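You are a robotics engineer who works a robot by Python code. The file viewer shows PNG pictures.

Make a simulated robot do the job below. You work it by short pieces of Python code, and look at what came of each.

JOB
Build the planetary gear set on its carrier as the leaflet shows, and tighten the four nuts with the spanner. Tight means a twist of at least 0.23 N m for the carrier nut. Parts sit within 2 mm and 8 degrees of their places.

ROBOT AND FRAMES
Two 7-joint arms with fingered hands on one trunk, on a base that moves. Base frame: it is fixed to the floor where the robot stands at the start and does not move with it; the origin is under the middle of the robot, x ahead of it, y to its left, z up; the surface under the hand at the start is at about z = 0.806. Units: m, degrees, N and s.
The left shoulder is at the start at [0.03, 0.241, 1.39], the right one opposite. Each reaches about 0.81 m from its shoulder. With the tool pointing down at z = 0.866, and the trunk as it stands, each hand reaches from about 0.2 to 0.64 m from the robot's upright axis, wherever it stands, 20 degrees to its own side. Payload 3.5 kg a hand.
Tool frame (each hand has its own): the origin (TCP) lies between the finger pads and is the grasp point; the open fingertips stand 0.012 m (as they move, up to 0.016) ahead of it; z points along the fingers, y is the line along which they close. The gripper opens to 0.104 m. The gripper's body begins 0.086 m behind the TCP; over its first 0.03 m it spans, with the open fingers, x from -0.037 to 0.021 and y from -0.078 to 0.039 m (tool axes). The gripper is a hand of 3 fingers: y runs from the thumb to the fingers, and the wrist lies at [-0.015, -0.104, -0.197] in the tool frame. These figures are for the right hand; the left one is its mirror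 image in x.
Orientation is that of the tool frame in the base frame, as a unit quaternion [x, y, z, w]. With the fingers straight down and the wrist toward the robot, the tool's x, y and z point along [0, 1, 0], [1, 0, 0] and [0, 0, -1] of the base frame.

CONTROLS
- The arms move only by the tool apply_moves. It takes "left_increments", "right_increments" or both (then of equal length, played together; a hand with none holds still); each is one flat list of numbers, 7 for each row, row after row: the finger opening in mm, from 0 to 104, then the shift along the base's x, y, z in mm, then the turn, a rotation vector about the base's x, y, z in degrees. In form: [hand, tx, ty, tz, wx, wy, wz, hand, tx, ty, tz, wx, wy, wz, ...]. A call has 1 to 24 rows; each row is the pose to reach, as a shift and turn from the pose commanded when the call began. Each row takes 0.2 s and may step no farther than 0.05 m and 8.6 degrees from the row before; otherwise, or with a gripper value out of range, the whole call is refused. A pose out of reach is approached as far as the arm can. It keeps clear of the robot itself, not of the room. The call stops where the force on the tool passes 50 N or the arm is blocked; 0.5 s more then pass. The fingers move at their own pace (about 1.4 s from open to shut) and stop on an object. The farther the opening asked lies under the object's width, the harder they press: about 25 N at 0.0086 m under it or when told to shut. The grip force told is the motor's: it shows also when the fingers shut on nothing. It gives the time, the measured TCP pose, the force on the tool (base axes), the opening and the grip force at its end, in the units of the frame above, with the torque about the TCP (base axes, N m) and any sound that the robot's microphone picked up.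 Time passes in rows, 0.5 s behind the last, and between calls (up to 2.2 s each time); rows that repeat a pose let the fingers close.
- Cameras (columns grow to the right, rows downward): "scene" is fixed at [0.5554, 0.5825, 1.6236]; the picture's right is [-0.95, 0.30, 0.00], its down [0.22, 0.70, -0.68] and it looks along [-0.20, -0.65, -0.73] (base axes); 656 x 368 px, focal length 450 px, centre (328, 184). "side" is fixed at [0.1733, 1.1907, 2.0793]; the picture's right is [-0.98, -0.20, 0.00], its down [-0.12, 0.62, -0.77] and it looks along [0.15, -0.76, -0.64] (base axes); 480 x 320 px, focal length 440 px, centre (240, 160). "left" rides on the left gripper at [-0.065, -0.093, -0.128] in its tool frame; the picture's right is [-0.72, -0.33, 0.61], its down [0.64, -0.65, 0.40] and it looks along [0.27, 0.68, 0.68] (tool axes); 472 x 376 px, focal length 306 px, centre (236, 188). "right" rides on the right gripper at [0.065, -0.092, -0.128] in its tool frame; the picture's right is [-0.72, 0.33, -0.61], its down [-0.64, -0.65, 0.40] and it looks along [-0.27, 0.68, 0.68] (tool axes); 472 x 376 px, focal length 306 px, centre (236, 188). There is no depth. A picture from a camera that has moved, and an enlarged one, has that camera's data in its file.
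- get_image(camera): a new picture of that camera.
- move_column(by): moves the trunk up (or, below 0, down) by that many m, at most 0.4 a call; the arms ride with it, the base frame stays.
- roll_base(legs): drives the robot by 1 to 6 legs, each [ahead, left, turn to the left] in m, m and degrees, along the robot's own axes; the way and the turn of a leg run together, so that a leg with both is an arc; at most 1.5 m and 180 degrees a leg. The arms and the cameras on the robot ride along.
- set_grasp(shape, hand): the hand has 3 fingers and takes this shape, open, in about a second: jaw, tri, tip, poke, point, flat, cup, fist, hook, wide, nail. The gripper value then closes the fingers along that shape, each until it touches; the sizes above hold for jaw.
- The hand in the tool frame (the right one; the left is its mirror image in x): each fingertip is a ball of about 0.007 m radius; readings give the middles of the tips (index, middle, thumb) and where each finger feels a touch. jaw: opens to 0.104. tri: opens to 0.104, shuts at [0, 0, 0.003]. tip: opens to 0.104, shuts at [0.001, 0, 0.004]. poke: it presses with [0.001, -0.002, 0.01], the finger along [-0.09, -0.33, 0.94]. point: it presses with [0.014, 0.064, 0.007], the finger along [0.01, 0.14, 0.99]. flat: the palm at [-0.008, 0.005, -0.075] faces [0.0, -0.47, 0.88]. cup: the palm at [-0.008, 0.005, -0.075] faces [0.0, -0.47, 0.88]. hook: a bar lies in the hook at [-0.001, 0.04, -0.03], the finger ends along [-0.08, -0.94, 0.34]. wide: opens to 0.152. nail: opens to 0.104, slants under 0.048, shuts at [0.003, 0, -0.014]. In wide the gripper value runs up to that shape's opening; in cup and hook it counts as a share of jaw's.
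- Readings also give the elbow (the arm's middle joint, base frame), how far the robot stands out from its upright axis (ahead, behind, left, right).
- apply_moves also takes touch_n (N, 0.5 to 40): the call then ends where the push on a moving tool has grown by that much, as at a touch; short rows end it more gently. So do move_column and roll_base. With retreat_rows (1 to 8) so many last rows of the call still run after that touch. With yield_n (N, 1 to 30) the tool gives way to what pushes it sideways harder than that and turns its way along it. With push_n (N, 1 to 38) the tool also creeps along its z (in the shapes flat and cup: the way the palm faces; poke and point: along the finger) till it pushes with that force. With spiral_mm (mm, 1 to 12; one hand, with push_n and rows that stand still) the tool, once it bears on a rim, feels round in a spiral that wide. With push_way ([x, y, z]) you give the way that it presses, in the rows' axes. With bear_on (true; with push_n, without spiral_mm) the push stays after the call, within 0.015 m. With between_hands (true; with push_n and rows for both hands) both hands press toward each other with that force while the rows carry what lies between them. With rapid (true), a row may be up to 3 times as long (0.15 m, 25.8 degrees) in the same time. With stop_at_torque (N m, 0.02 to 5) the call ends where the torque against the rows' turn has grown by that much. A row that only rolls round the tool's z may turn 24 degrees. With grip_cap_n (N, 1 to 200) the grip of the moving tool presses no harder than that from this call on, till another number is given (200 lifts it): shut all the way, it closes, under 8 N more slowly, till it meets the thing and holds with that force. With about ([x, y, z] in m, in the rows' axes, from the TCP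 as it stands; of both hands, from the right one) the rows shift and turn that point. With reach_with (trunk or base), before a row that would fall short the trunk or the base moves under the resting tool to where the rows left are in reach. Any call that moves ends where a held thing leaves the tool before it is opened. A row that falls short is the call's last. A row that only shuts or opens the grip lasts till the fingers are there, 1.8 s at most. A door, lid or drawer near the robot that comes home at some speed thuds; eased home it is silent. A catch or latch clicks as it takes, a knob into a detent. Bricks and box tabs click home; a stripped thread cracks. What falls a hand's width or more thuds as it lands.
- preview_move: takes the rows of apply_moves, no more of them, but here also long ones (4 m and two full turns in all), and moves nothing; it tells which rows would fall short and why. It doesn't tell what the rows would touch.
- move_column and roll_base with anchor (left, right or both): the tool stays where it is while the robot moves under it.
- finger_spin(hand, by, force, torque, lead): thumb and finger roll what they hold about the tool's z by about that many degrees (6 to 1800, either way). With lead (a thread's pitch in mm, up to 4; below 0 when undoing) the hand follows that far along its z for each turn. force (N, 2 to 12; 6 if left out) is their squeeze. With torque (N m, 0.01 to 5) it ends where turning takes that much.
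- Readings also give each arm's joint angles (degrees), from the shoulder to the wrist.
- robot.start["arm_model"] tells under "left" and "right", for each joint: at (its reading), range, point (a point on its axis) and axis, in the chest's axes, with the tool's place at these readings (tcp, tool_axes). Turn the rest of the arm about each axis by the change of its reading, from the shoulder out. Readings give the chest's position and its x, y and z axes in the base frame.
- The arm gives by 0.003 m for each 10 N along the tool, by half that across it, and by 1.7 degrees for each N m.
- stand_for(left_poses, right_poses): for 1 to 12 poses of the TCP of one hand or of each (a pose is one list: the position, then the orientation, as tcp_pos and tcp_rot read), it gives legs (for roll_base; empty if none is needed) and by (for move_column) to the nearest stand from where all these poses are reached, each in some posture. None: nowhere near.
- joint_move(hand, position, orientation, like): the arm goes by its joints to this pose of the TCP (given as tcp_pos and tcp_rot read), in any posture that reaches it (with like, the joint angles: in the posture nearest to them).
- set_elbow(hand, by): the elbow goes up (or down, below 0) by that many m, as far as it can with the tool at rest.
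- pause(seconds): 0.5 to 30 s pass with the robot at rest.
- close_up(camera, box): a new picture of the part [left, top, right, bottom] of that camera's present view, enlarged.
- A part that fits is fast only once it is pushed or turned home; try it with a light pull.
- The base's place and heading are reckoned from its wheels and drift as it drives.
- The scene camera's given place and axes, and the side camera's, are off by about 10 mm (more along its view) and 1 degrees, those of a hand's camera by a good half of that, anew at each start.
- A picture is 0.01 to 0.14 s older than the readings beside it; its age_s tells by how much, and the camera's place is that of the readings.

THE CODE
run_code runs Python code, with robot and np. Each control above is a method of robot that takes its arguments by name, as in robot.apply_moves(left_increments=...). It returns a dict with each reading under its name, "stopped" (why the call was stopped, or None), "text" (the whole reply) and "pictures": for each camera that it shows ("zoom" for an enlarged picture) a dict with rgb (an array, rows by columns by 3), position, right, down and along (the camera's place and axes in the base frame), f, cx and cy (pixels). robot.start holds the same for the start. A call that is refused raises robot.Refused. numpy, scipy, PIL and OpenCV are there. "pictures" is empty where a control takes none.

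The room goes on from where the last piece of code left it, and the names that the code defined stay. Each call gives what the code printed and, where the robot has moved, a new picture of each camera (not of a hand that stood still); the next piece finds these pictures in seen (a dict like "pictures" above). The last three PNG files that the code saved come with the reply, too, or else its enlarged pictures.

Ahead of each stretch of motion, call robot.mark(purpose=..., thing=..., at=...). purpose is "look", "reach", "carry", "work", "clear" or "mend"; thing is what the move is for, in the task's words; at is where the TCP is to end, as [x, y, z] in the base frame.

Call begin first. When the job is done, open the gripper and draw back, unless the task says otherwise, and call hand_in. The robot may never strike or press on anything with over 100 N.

Request:
begin()

```text
The code runs in /workdir/runs/start0.
clock: 0.0
left_tcp_pos: [0.5489, 0.0325, 1.2421]
left_tcp_rot: [0.707, 0.707, 0.0, 0.0]
left_wrist_force: [-0.2, -0.5, 0.0]
left_ft_torque: [0.0, 0.01, 0.0]
left_opening: 0.1038
left_finger_force: 0.1
left_shape: jaw
left_fingertips: [[-0.0066, 0.057, 0.0031], [0.0118, 0.0596, 0.0042], [-0.0002, -0.0592, 0.0017]]
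left_joint angles: [63.0, -1.0, -37.8, 87.2, 14.6, -107.0, 39.8]
left_elbow: [0.305, 0.2189, 1.2684]
right_tcp_pos: [0.3025, -0.3523, 1.0858]
right_tcp_rot: [0.706, 0.708, 0.001, 0.001]
right_wrist_force: [0.0, -0.3, 0.7]
right_ft_torque: [-0.01, 0.03, -0.01]
right_opening: 0.1035
right_finger_force: 0.1
right_shape: jaw
right_fingertips: [[0.0054, 0.0579, 0.0033], [-0.0108, 0.0593, 0.0041], [0.0006, -0.0588, 0.0021]]
right_joint angles: [-28.9, 45.6, 22.9, 143.5, 38.9, -76.9, 24.9]
right_elbow: [-0.0491, -0.4629, 1.2015]
trunk travel left (down, up): [-0.485, 0.269]
robot x, y, heading: [-0.0011, 0.0018, 0.1]
stands out: [0.625, 0.24, 0.303, 0.54]
chest position: [0.0113, -0.0003, 1.3902]
chest axes: [[0.9996, 0.0, -0.0271], [0.0, 1.0, 0.0], [0.0271, 0.0, 0.9996]]
at 0 s; pictures: scene, right, left, side
```

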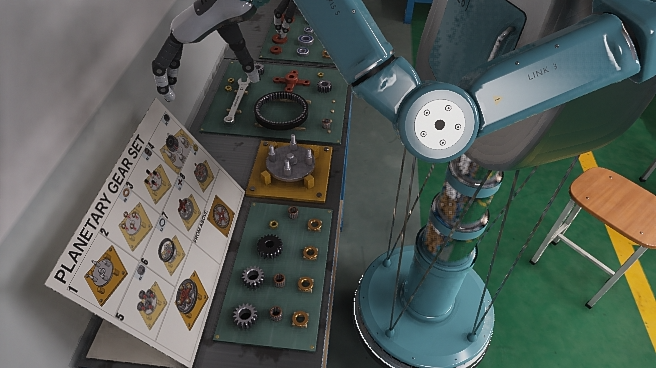

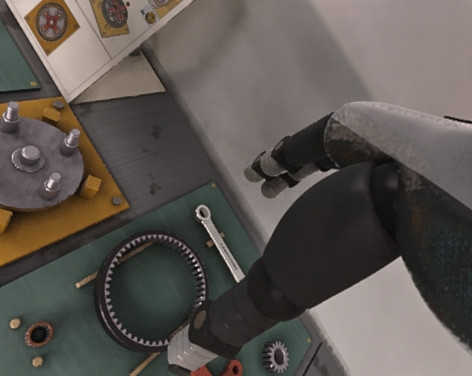

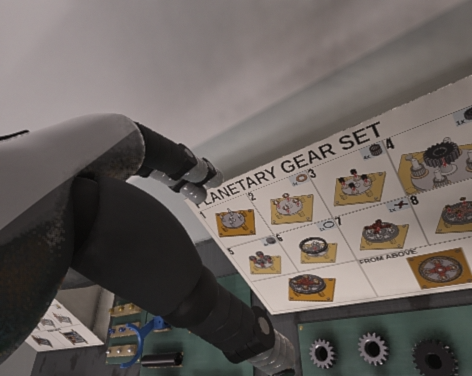

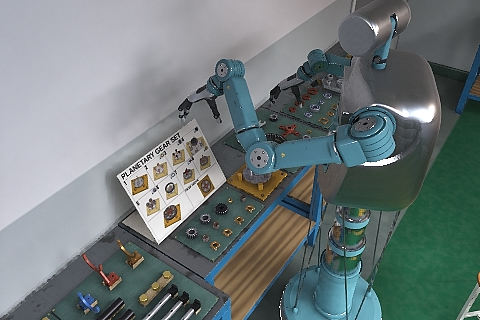

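```python
import numpy as np, cv2
from PIL import Image
print(robot.start.keys())
print(robot.start['arm_model'])
def save(p,name):
    Image.fromarray(p['rgb']).save(name)
def zoom(cam,box,name=None):
    r=robot.close_up(camera=cam,box=box)
    p=r['pictures']['zoom']
    if name: save(p,name)
    return p
z1=zoom('scene',[40,90,250,368],'a.png')
print(z1['rgb'].shape, {k:v for k,v in z1.items() if k!='rgb'})
z2=zoom('left',[190,110,472,320],'b.png')
z3=zoom('scene',[190,190,350,360],'c.png')
```

```text
dict_keys(['stopped', 'text', 'clock', 'left_tcp_pos', 'left_tcp_rot', 'left_wrist_force', 'left_ft_torque', 'left_opening', 'left_finger_force', 'left_shape', 'left_fingertips', 'left_joint angles', 'left_elbow', 'right_tcp_pos', 'right_tcp_rot', 'right_wrist_force', 'right_ft_torque', 'right_opening', 'right_finger_force', 'right_shape', 'right_fingertips', 'right_joint angles', 'right_elbow', 'trunk travel left (down, up)', 'robot x, y, heading', 'stands out', 'chest position', 'chest axes', 'pictures', 'arm_model'])
{'left': {'at': [63.02, -0.98, -37.76, 87.22, 14.58, -107.0, 39.83], 'range': [[-66.0, 170.0], [-23.0, 147.0], [-147.0, 147.0], [2.0, 144.0], [-164.0, 164.0], [-115.0, 115.0], [-172.0, 172.0]], 'point': [[0.02, 0.1735, 0.0], [0.02, 0.2405, 0.0], [0.1006, 0.239, -0.041], [0.2988, 0.2178, -0.1164], [0.3588, 0.1636, -0.0693], [0.433, 0.0477, 0.0606], [0.4673, 0.0477, 0.0176]], 'axis': [[0.0, -1.0, 0.0], [0.4537, 0.0, 0.8911], [-0.891, 0.017, 0.4537], [-0.2899, -0.7904, -0.5396], [-0.3922, 0.6124, -0.6864], [-0.5003, -0.7682, -0.3995], [-0.6236, -0.0005, 0.7818]], 'slides': [False, False, False, False, False, False, False], 'tcp': [0.5429, 0.0327, -0.1337], 'tool_axes': [[-0.0006, 1.0, 0.0002], [0.9996, 0.0005, 0.0275], [0.0275, 0.0002, -0.9996]]}, 'right':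 {'at': [-28.85, 45.57, 22.92, 143.49, 38.94, -76.92, 24.94], 'range': [[-66.0, 170.0], [-23.0, 147.0], [-147.0, 147.0], [2.0, 144.0], [-164.0, 164.0], [-115.0, 115.0], [-172.0, 172.0]], 'point': [[0.02, -0.1735, 0.0], [0.02, -0.2405, 0.0], [-0.0106, -0.3051, -0.0555], [-0.0549, -0.4637, -0.1907], [0.0352, -0.4455, -0.1726], [0.1925, -0.3676, -0.1019], [0.2268, -0.3676, -0.1449]], 'axis': [[0.0, -1.0, 0.0], [-0.8759, 0.0, 0.4826], [-0.3378, -0.7141, -0.6131], [-0.0236, -0.6448, 0.764], [0.8314, 0.4117, 0.3732], [0.3306, -0.9063, 0.2634], [0.6233, 0.0001, -0.782]], 'slides': [False, False, False, False, False, False, False], 'tcp': [0.3023, -0.3525, -0.2963], 'tool_axes': [[-0.001, 1.0, -0.0006], [0.9996, 0.001, 0.0272], [0.0272, -0.0006, -0.9996]]}}
(368, 656, 3) {'position': array([0.5554, 0.5825, 1.6236]), 'right': array([-0.9533,  0.302 ,  0.    ]), 'down': array([ 0.2219,  0.7005, -0.6783]), 'along': array([-0.2049, -0.6466, -0.7348]), 'f': 596.0, 'cx': 434.2, 'cy': 124.4, 'age_s': 0.121}
at 0 s; pictures: a.png, b.png, c.png
```

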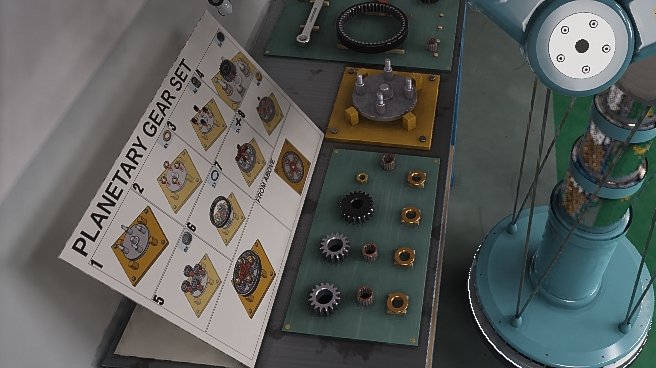

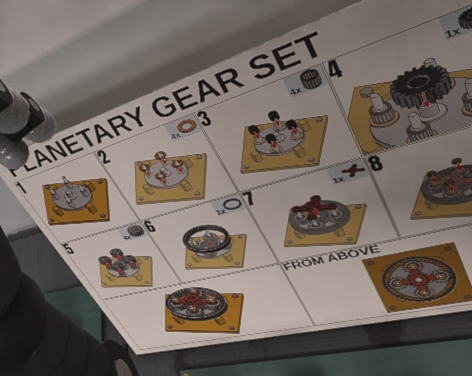

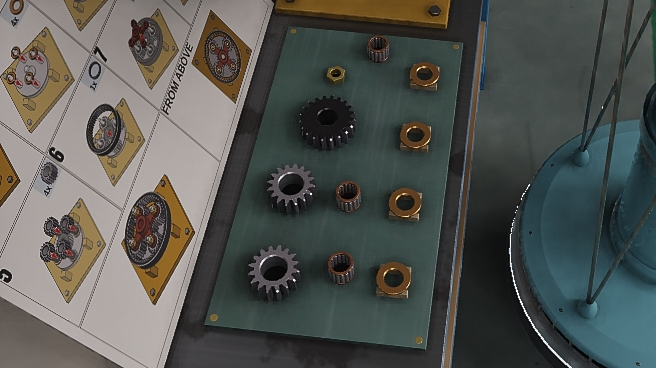

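```python
def tile(ps,name,cols=2,scale=1.0):
    ims=[p['rgb'] if isinstance(p,dict) else p for p in ps]
    h=max(i.shape[0] for i in ims); w=max(i.shape[1] for i in ims)
    rows=(len(ims)+cols-1)//cols
    out=np.zeros((rows*h,cols*w,3),np.uint8)
    for k,i in enumerate(ims):
        out[(k//cols)*h:(k//cols)*h+i.shape[0],(k%cols)*w:(k%cols)*w+i.shape[1]]=i
    if scale!=1: out=cv2.resize(out,None,fx=scale,fy=scale,interpolation=cv2.INTER_CUBIC)
    Image.fromarray(out).save(name)
L=[zoom('left',b) for b in ([200,190,279,253],[250,165,329,228],[315,140,394,203],[385,115,472,200],[225,228,304,291],[280,210,359,273],[345,190,424,253],[393,175,472,238])]
tile(L[:4],'a.png',scale=1.4); tile(L[4:],'b.png',scale=1.4)
L2=[zoom('left',b) for b in ([275,255,354,318],[393,235,472,298])]
tile(L2,'c.png',scale=1.4)
```

```text
at 0 s; pictures: a.png, b.png, c.png
```

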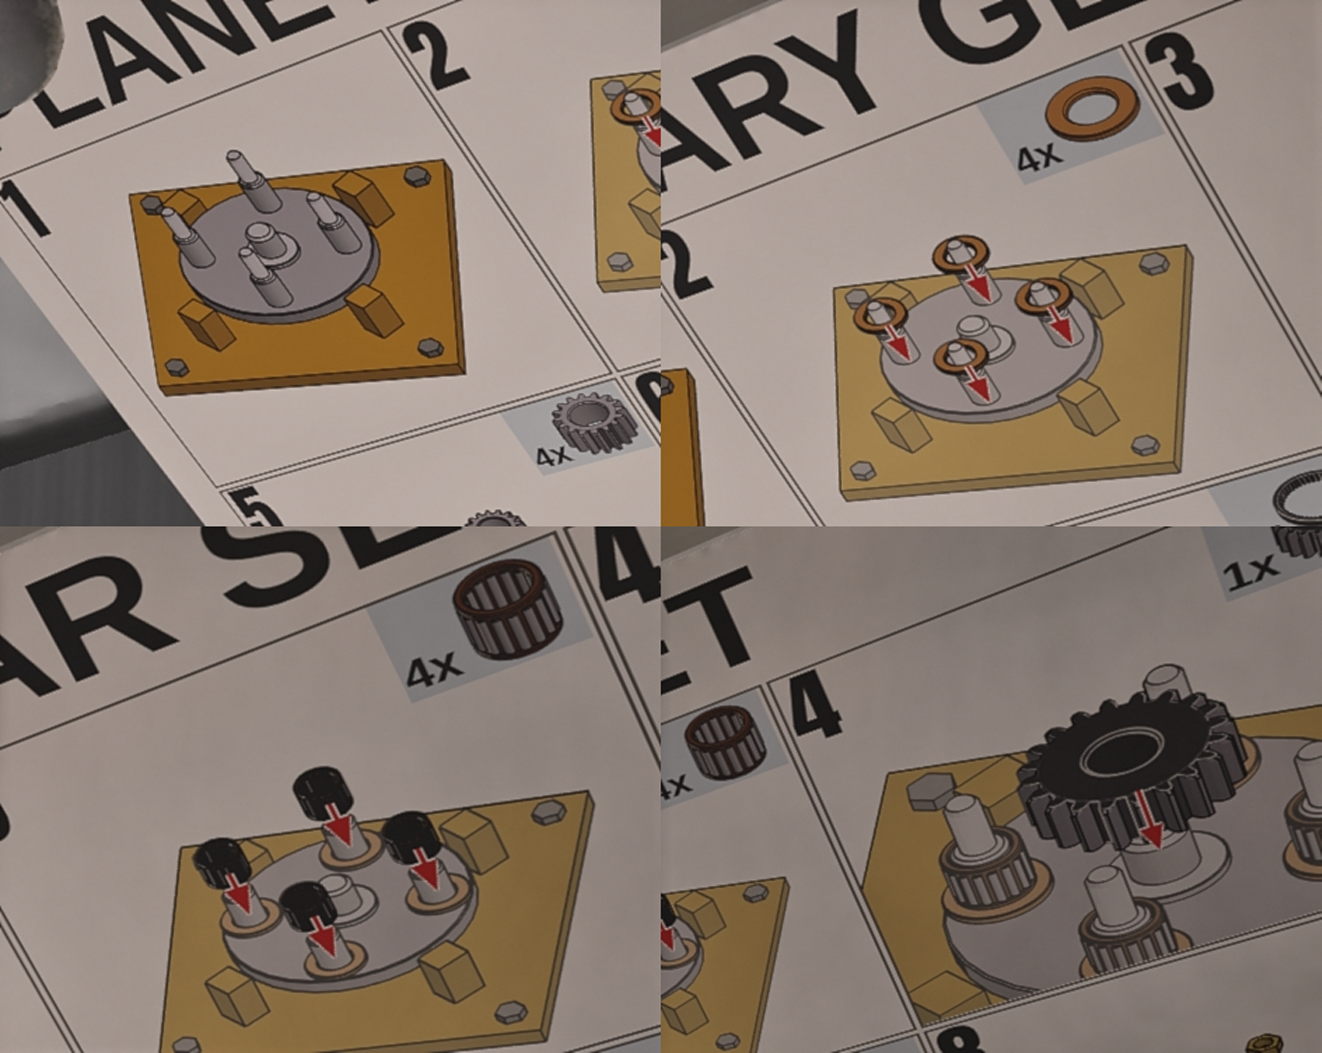

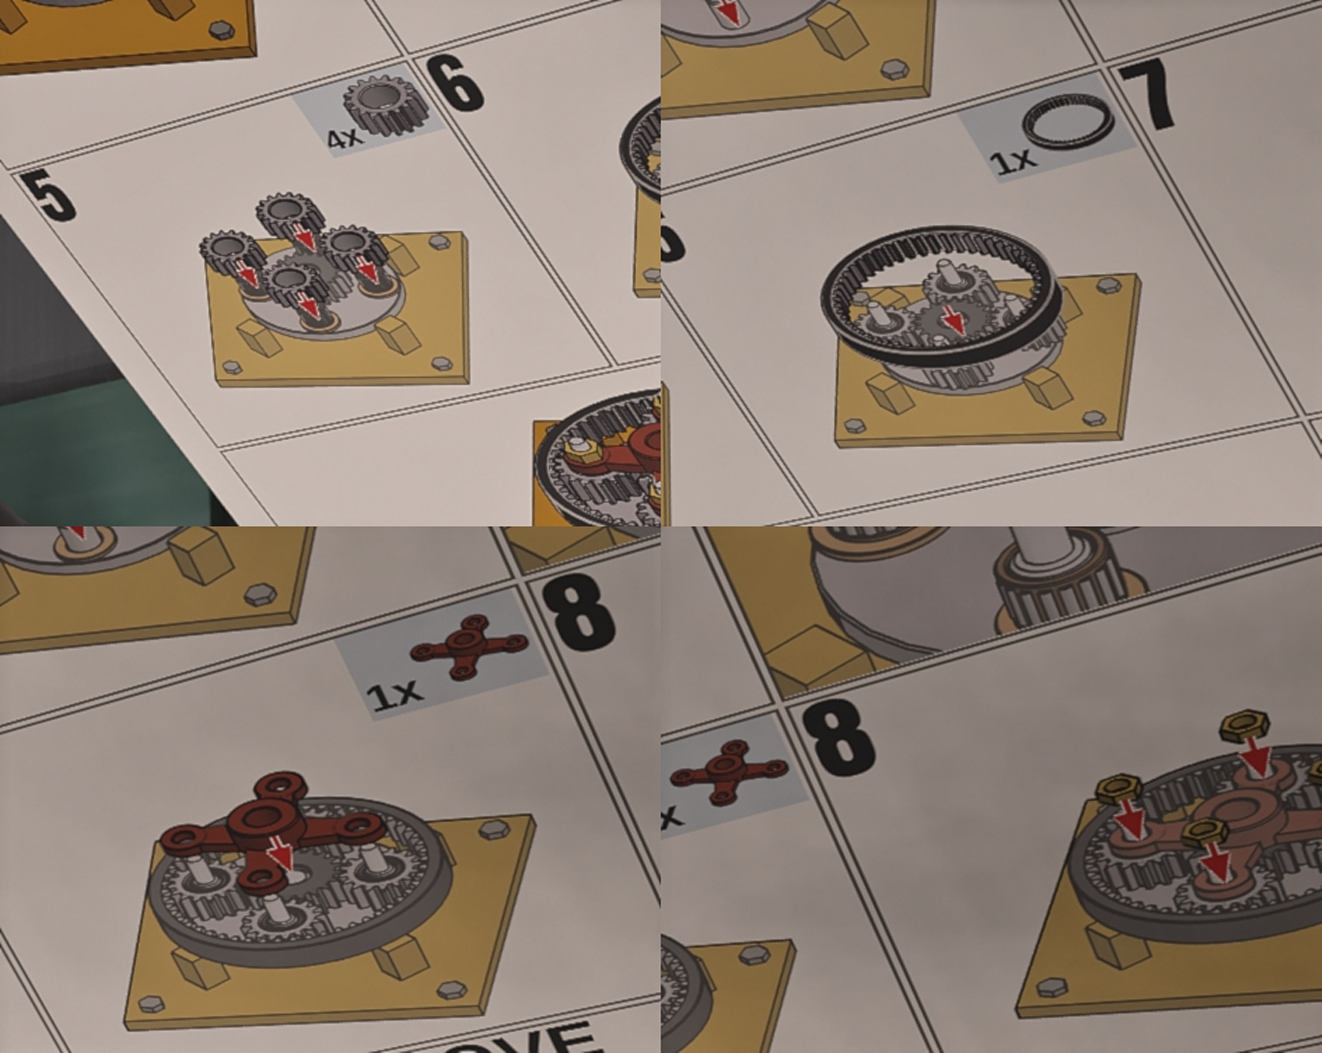

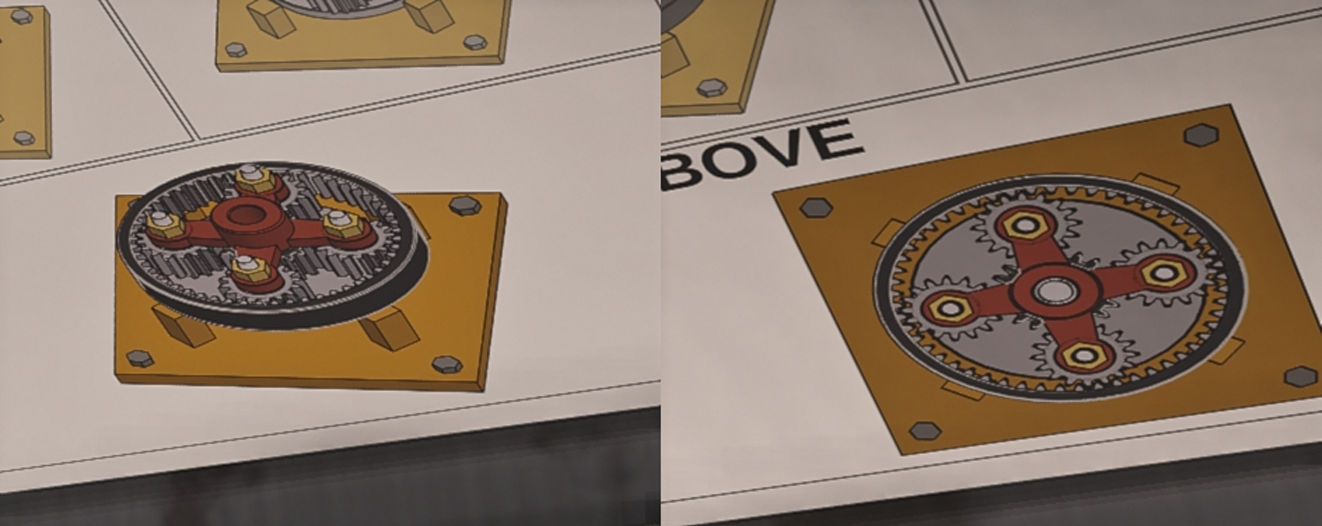

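```python
S1=[zoom('scene',b) for b in ([240,135,350,197],[235,198,345,260],[225,245,335,307],[215,290,325,352])]
tile(S1,'a.png',scale=1.2)
S2=[zoom('scene',b) for b in ([190,55,300,117],[250,55,360,117],[250,90,360,152],[190,90,300,152])]
tile(S2,'b.png',scale=1.2)
S3=[zoom('scene',b) for b in ([140,110,250,172],[140,140,250,202],[150,170,260,232],[240,0,350,62])]
tile(S3,'c.png',scale=1.2)
```

```text
at 0 s; pictures: a.png, b.png, c.png
```

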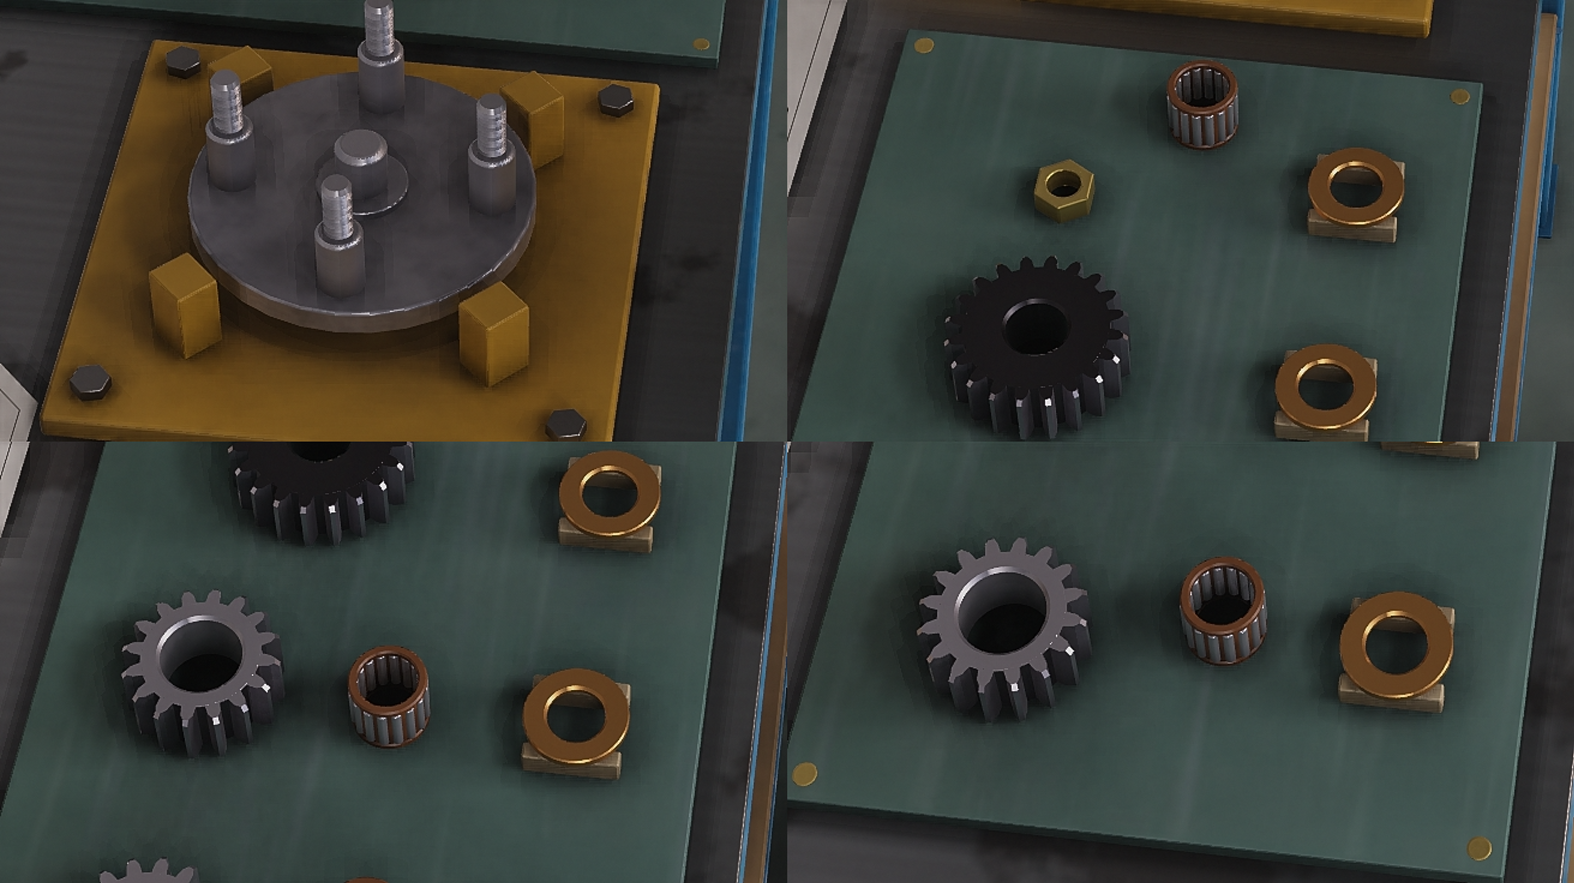

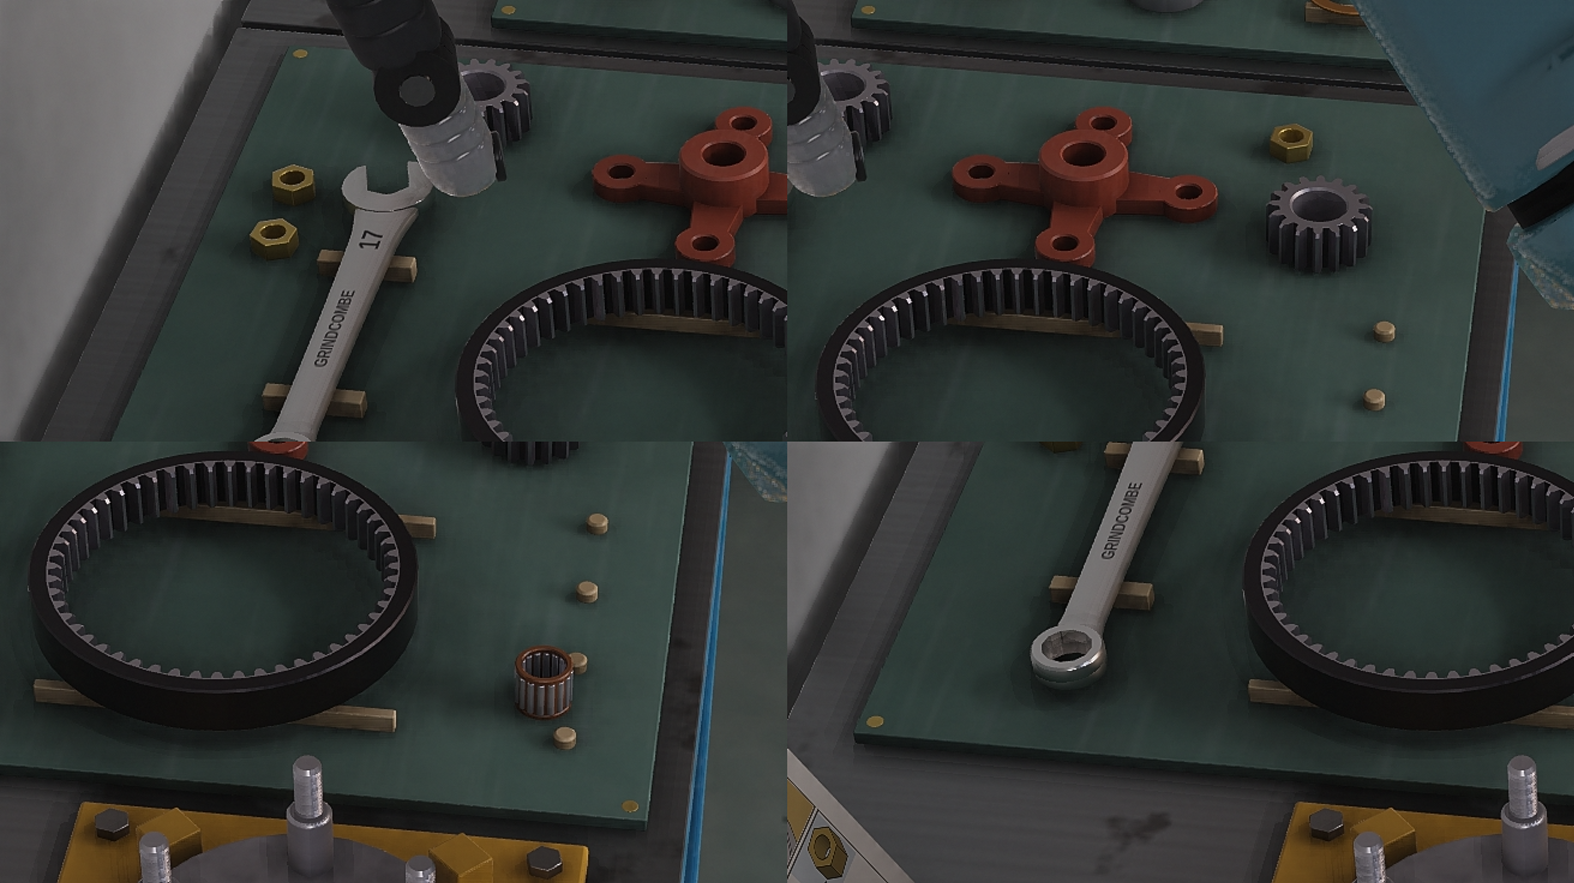

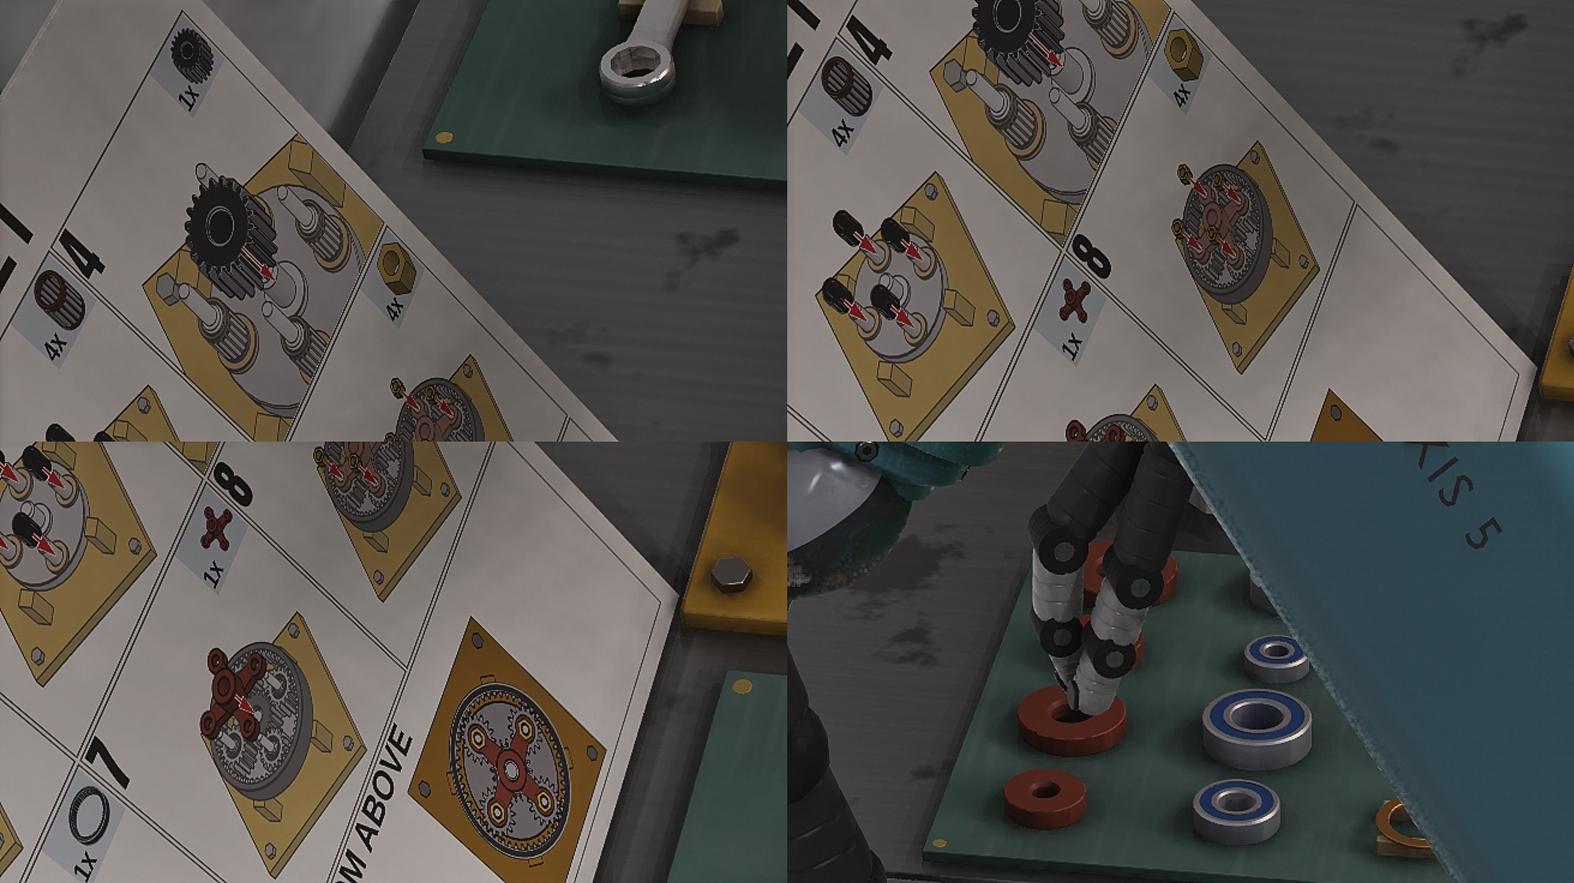

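```python
from scipy.spatial.transform import Rotation as Rot
from scipy.optimize import least_squares
def ray(p,u,v):
    d=np.array(p['along'])+np.array(p['right'])*(u-p['cx'])/p['f']+np.array(p['down'])*(v-p['cy'])/p['f']
    return np.array(p['position']),d/np.linalg.norm(d)
def onz(p,u,v,z):
    o,d=ray(p,u,v); return o+d*(z-o[2])/d[2]
def proj(p,X):
    X=np.atleast_2d(X)-np.array(p['position'])
    zz=X@np.array(p['along'])
    return np.stack([p['cx']+p['f']*(X@np.array(p['right']))/zz,p['cy']+p['f']*(X@np.array(p['down']))/zz],1)
np.set_printoptions(precision=4,suppress=True,linewidth=160)
R0=[zoom('right',b) for b in ([0,90,110,178],[20,140,130,228],[90,225,220,355],[0,300,95,376],[185,190,280,290],[185,300,300,376])]
tile(R0[:4],'a.png',scale=1.5); tile(R0[4:],'b.png',scale=1.5)
sc=robot.start['pictures']['scene']
for n,(u,v,z) in dict(w1=(301,318,.818),w2=(306,284,.818),w3=(311,252,.818),w4=(315,224,.818),sun=(269,245,.825),pl1=(253,277,.825),pl2=(245,315,.825),c1=(277,312,.825),c2=(280,279,.825),c3=(294,211,.825),nut=(274,224,.815),ctr=(290,156,.85),ring=(281,108,.835),spider=(291,77,.83),sp_ring=(229,119,.82),sp_open=(244,81,.82),pl3=(324,84,.825),pl4=(257,66,.825),c4=(326,121,.825),n2=(231,80,.815),n3=(228,88,.815),n4=(320,75,.815)).items():
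    print(n,onz(sc,u,v,z))
for k in robot.start['pictures']:
    print(k,{a:b for a,b in robot.start['pictures'][k].items() if a!='rgb'})
```

```text
w1 [0.4851 0.1901 0.818 ]
w2 [0.4562 0.1223 0.818 ]
w3 [0.4251 0.0511 0.818 ]
w4 [ 0.3956 -0.0185  0.818 ]
sun [0.5072 0.0113 0.825 ]
pl1 [0.5551 0.0784 0.825 ]
pl2 [0.5857 0.1554 0.825 ]
c1 [0.5263 0.1678 0.825 ]
c2 [0.504  0.0995 0.825 ]
c3 [ 0.4322 -0.0636  0.825 ]
nut [ 0.4833 -0.0487  0.815 ]
ctr [ 0.401  -0.2168  0.85  ]
ring [ 0.3738 -0.4299  0.835 ]
spider [ 0.3073 -0.5767  0.83  ]
sp_ring [ 0.5209 -0.4447  0.82  ]
sp_open [ 0.4475 -0.6142  0.82  ]
pl3 [ 0.2195 -0.5178  0.825 ]
pl4 [ 0.3938 -0.6759  0.825 ]
c4 [ 0.2662 -0.3484  0.825 ]
n2 [ 0.4844 -0.6391  0.815 ]
n3 [ 0.4999 -0.5999  0.815 ]
n4 [ 0.2129 -0.5817  0.815 ]
scene {'position': array([0.5554, 0.5825, 1.6236]), 'right': array([-0.9533,  0.302 ,  0.    ]), 'down': array([ 0.2219,  0.7005, -0.6783]), 'along': array([-0.2049, -0.6466, -0.7348]), 'f': 450.3, 'cx': 328.0, 'cy': 184.0, 'age_s': 0.121}
right {'position': array([ 0.2108, -0.2889,  1.2146]), 'right': array([ 0.3266, -0.7187,  0.6138]), 'down': array([-0.6527, -0.6412, -0.4034]), 'along': array([ 0.6836, -0.2688, -0.6786]), 'f': 306.5, 'cx': 236.0, 'cy': 188.0, 'age_s': 0.101}
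left {'position': array([ 0.4572, -0.0329,  1.3722]), 'right': array([-0.3256, -0.7201, -0.6127]), 'down': array([-0.6526,  0.6401, -0.4053]), 'along': array([ 0.6841,  0.2679, -0.6784]), 'f': 306.5, 'cx': 236.0, 'cy': 188.0, 'age_s': 0.127}
side {'position': array([0.1733, 1.1907, 2.0793]), 'right': array([-0.9807, -0.1957,  0.    ]), 'down': array([-0.1246,  0.6245, -0.7711]), 'along': array([ 0.1509, -0.7561, -0.6368]), 'f': 439.6, 'cx': 240.0, 'cy': 160.0, 'age_s': 0.102}
at 0 s; pictures: a.png, b.png
```

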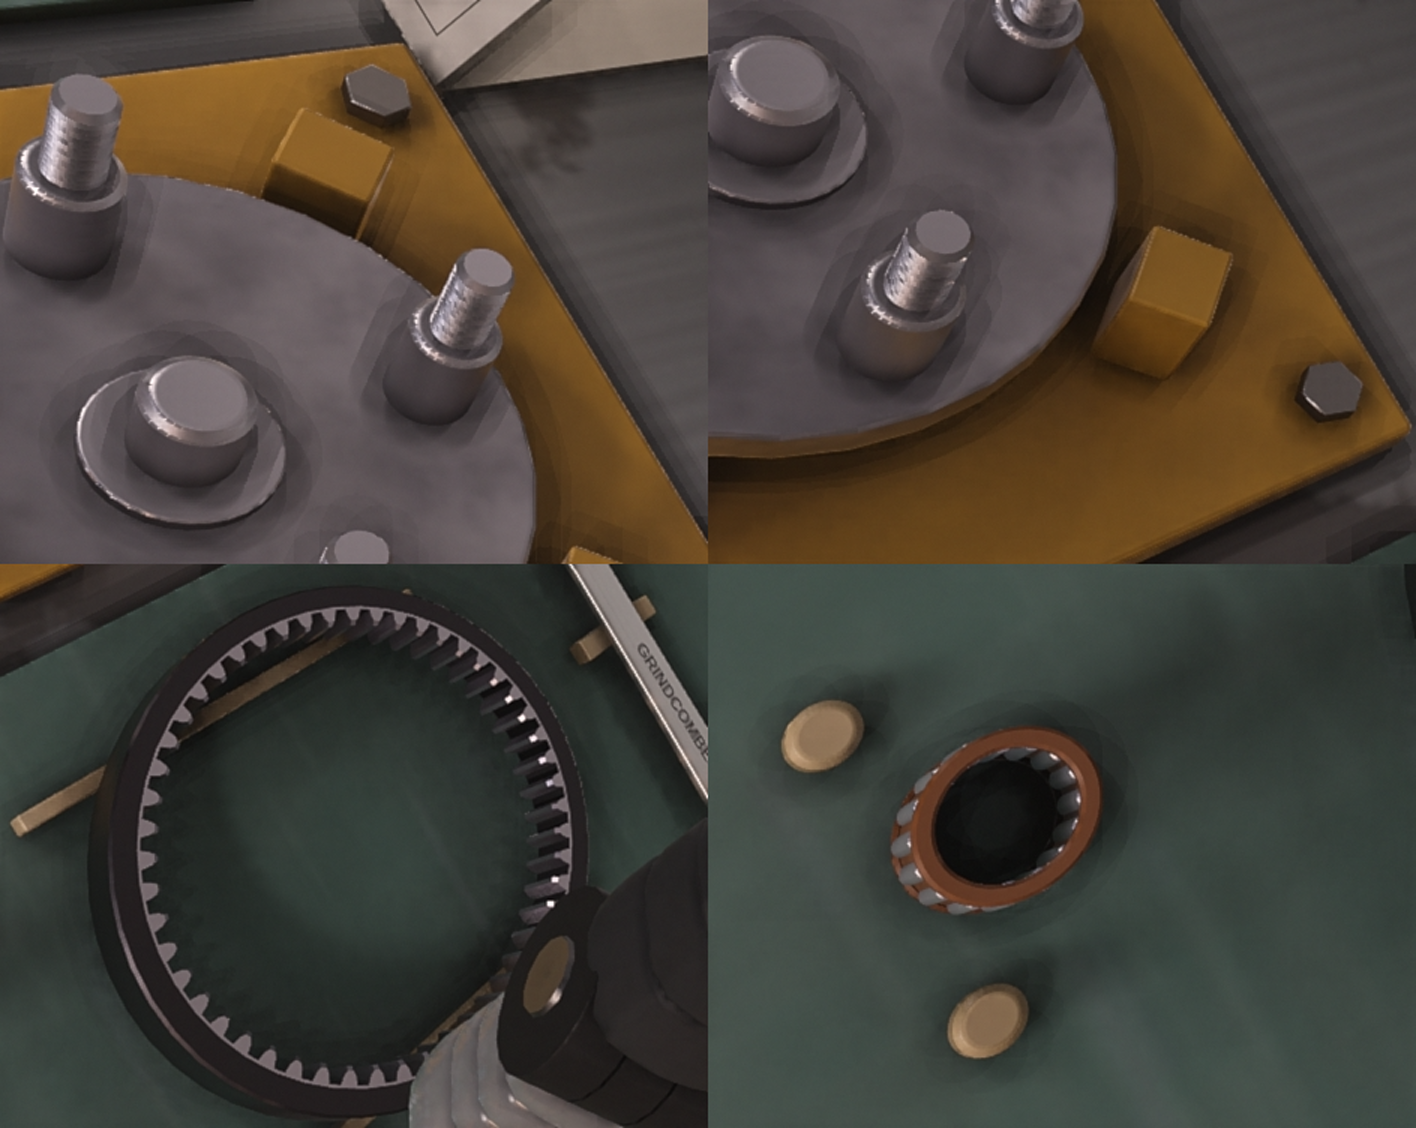

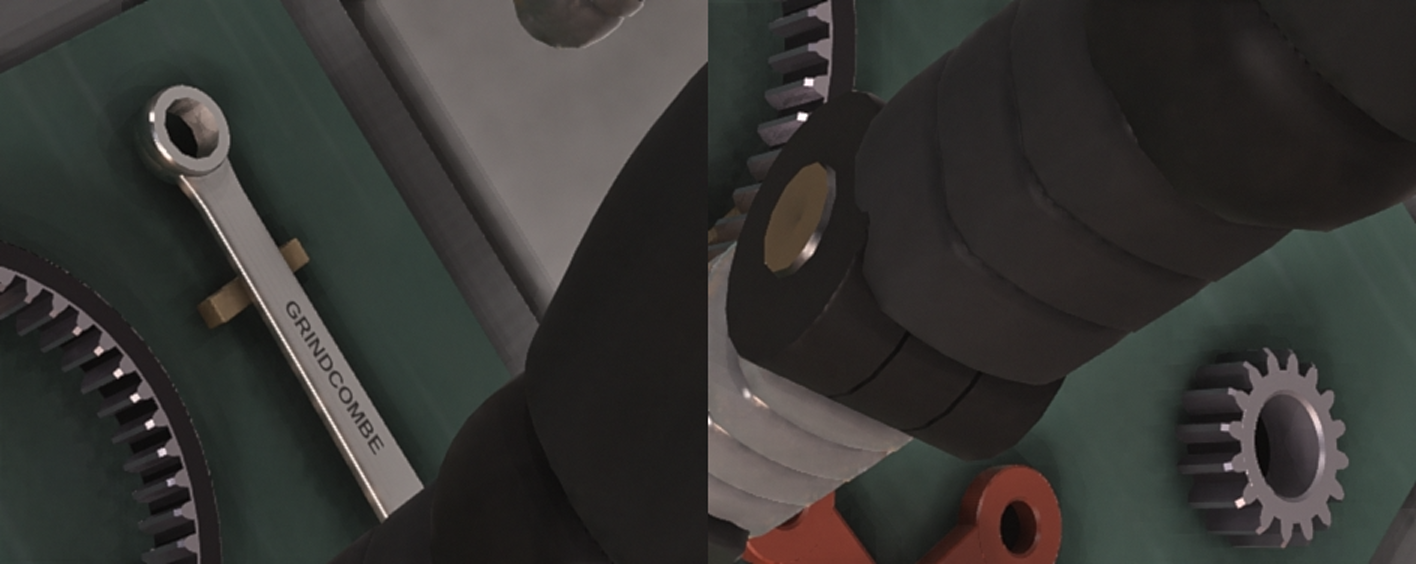

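```python
LZ=[zoom('left',b) for b in ([295,305,385,376],[385,305,472,376])]
tile(LZ,'a.png',scale=1.5)
def pix(p,u,v,s,ox=0,oy=0): return (p,(u-ox+0.5)/s,(v-oy+0.5)/s)
OBS=[] # (cam, pic, u, v, name, sigma)
def add(cam,p,s,ox,oy,d,sig=1.5):
    for n,(u,v) in d.items():
        OBS.append((cam,p,(u-ox+0.5)/s,(v-oy+0.5)/s,n,sig))
add('scene',S1[0],1.2,0,0,dict(A=(337,183),B=(225,77),C=(491,102),O=(361,145),b_fr=(183,60),b_nr=(616,98),b_fl=(90,380),b_nl=(566,423)))
add('scene',S2[2],1.2,0,441.6,dict(D=(308,765),peg2=(587,589),peg4=(565,735),c4=(544,664),peg3=(578,660),dotR_nl=(630,806)))
add('scene',S2[3],1.2,787.2,441.6,dict(dotR_fl=(875,721),spr=(1066,647)))
add('right',R0[0],1.5,0,0,dict(A=(85,95),B=(488,268),O=(199,393),D=(361,548),b_fl=(378,91)))
add('right',R0[1],1.5,708,0,dict(b_fr=(1333,387),D=(943,232),O=(784,72)))
add('right',R0[3],1.5,708,564,dict(peg4=(823,735),peg3=(988,1020),c4=(1007,817)))
add('right',R0[4],1.5,0,0,dict(spr=(189,128)))
def tri(obs):
    A=np.zeros((3,3));b=np.zeros(3)
    for p,u,v in obs:
        o,d=ray(p,u,v);M=np.eye(3)-np.outer(d,d);A+=M;b+=M@o
    X=np.linalg.solve(A,b)
    return X,max(np.linalg.norm(np.cross(X-ray(p,u,v)[0],ray(p,u,v)[1])) for p,u,v in obs)
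for n in sorted(set(o[4] for o in OBS)):
    ob=[o for o in OBS if o[4]==n]
    if len(set(o[0] for o in ob))>1: print(n,*tri([o[1:4] for o in ob]))
def Rdown(yaw): # yaw of tool y axis (thumb->fingers) in base, deg
    return Rot.from_euler('z',yaw,degrees=True)*Rot.from_quat([0.70710678,0.70710678,0,0])
def pose(p,yaw): return [float(x) for x in p]+[float(x) for x in Rdown(yaw).as_quat()]
Lp=[pose(p,-23) for p in ([.485,.19,.815],[.396,-.018,.815],[.586,.155,.82],[.507,.011,.82],[.40,-.217,.85],[.385,-.26,.85],[.44,-.235,.85])]
Rp=[pose(p,-23) for p in ([.40,-.217,.85],[.42,-.175,.85],[.266,-.348,.82],[.307,-.577,.83],[.394,-.676,.82],[.484,-.639,.815],[.5,-.6,.815],[.213,-.582,.815],[.48,-.53,.82])]
print(robot.stand_for(left_poses=Lp,right_poses=Rp))
print(robot.stand_for(left_poses=Lp))
print(robot.stand_for(right_poses=Rp))
```

```text
A [ 0.415  -0.1551  0.892 ] 0.006069609569272122
B [ 0.4384 -0.2138  0.8926] 0.006915914336514169
D [ 0.3782 -0.2346  0.8922] 0.008212421042952996
O [ 0.3965 -0.1943  0.8671] 0.00818806074846358
b_fl [ 0.5037 -0.1555  0.8242] 0.007460584162545721
b_fr [ 0.4402 -0.2998  0.8255] 0.008024197865025734
c4 [ 0.2657 -0.3262  0.8395] 0.006770910158116716
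peg3 [ 0.2474 -0.3414  0.8254] 0.006427433989494271
peg4 [ 0.2652 -0.3019  0.8241] 0.006500028283130274
spr [ 0.5155 -0.4163  0.832 ] 0.010357255609604286
{'stopped': None, 'text': 'legs: [[-0.075, -0.15, 0.0]]\nby: -0.2', 'legs': [[-0.075, -0.15, 0.0]], 'by': -0.2, 'pictures': {}}
{'stopped': None, 'text': 'legs: [[0.0, -0.075, 0.0]]\nby: -0.2', 'legs': [[0.0, -0.075, 0.0]], 'by': -0.2, 'pictures': {}}
{'stopped': None, 'text': 'legs: [[-0.075, -0.15, 0.0]]\nby: -0.2', 'legs': [[-0.075, -0.15, 0.0]], 'by': -0.2, 'pictures': {}}
at 0 s; pictures: scene, side, a.png
```

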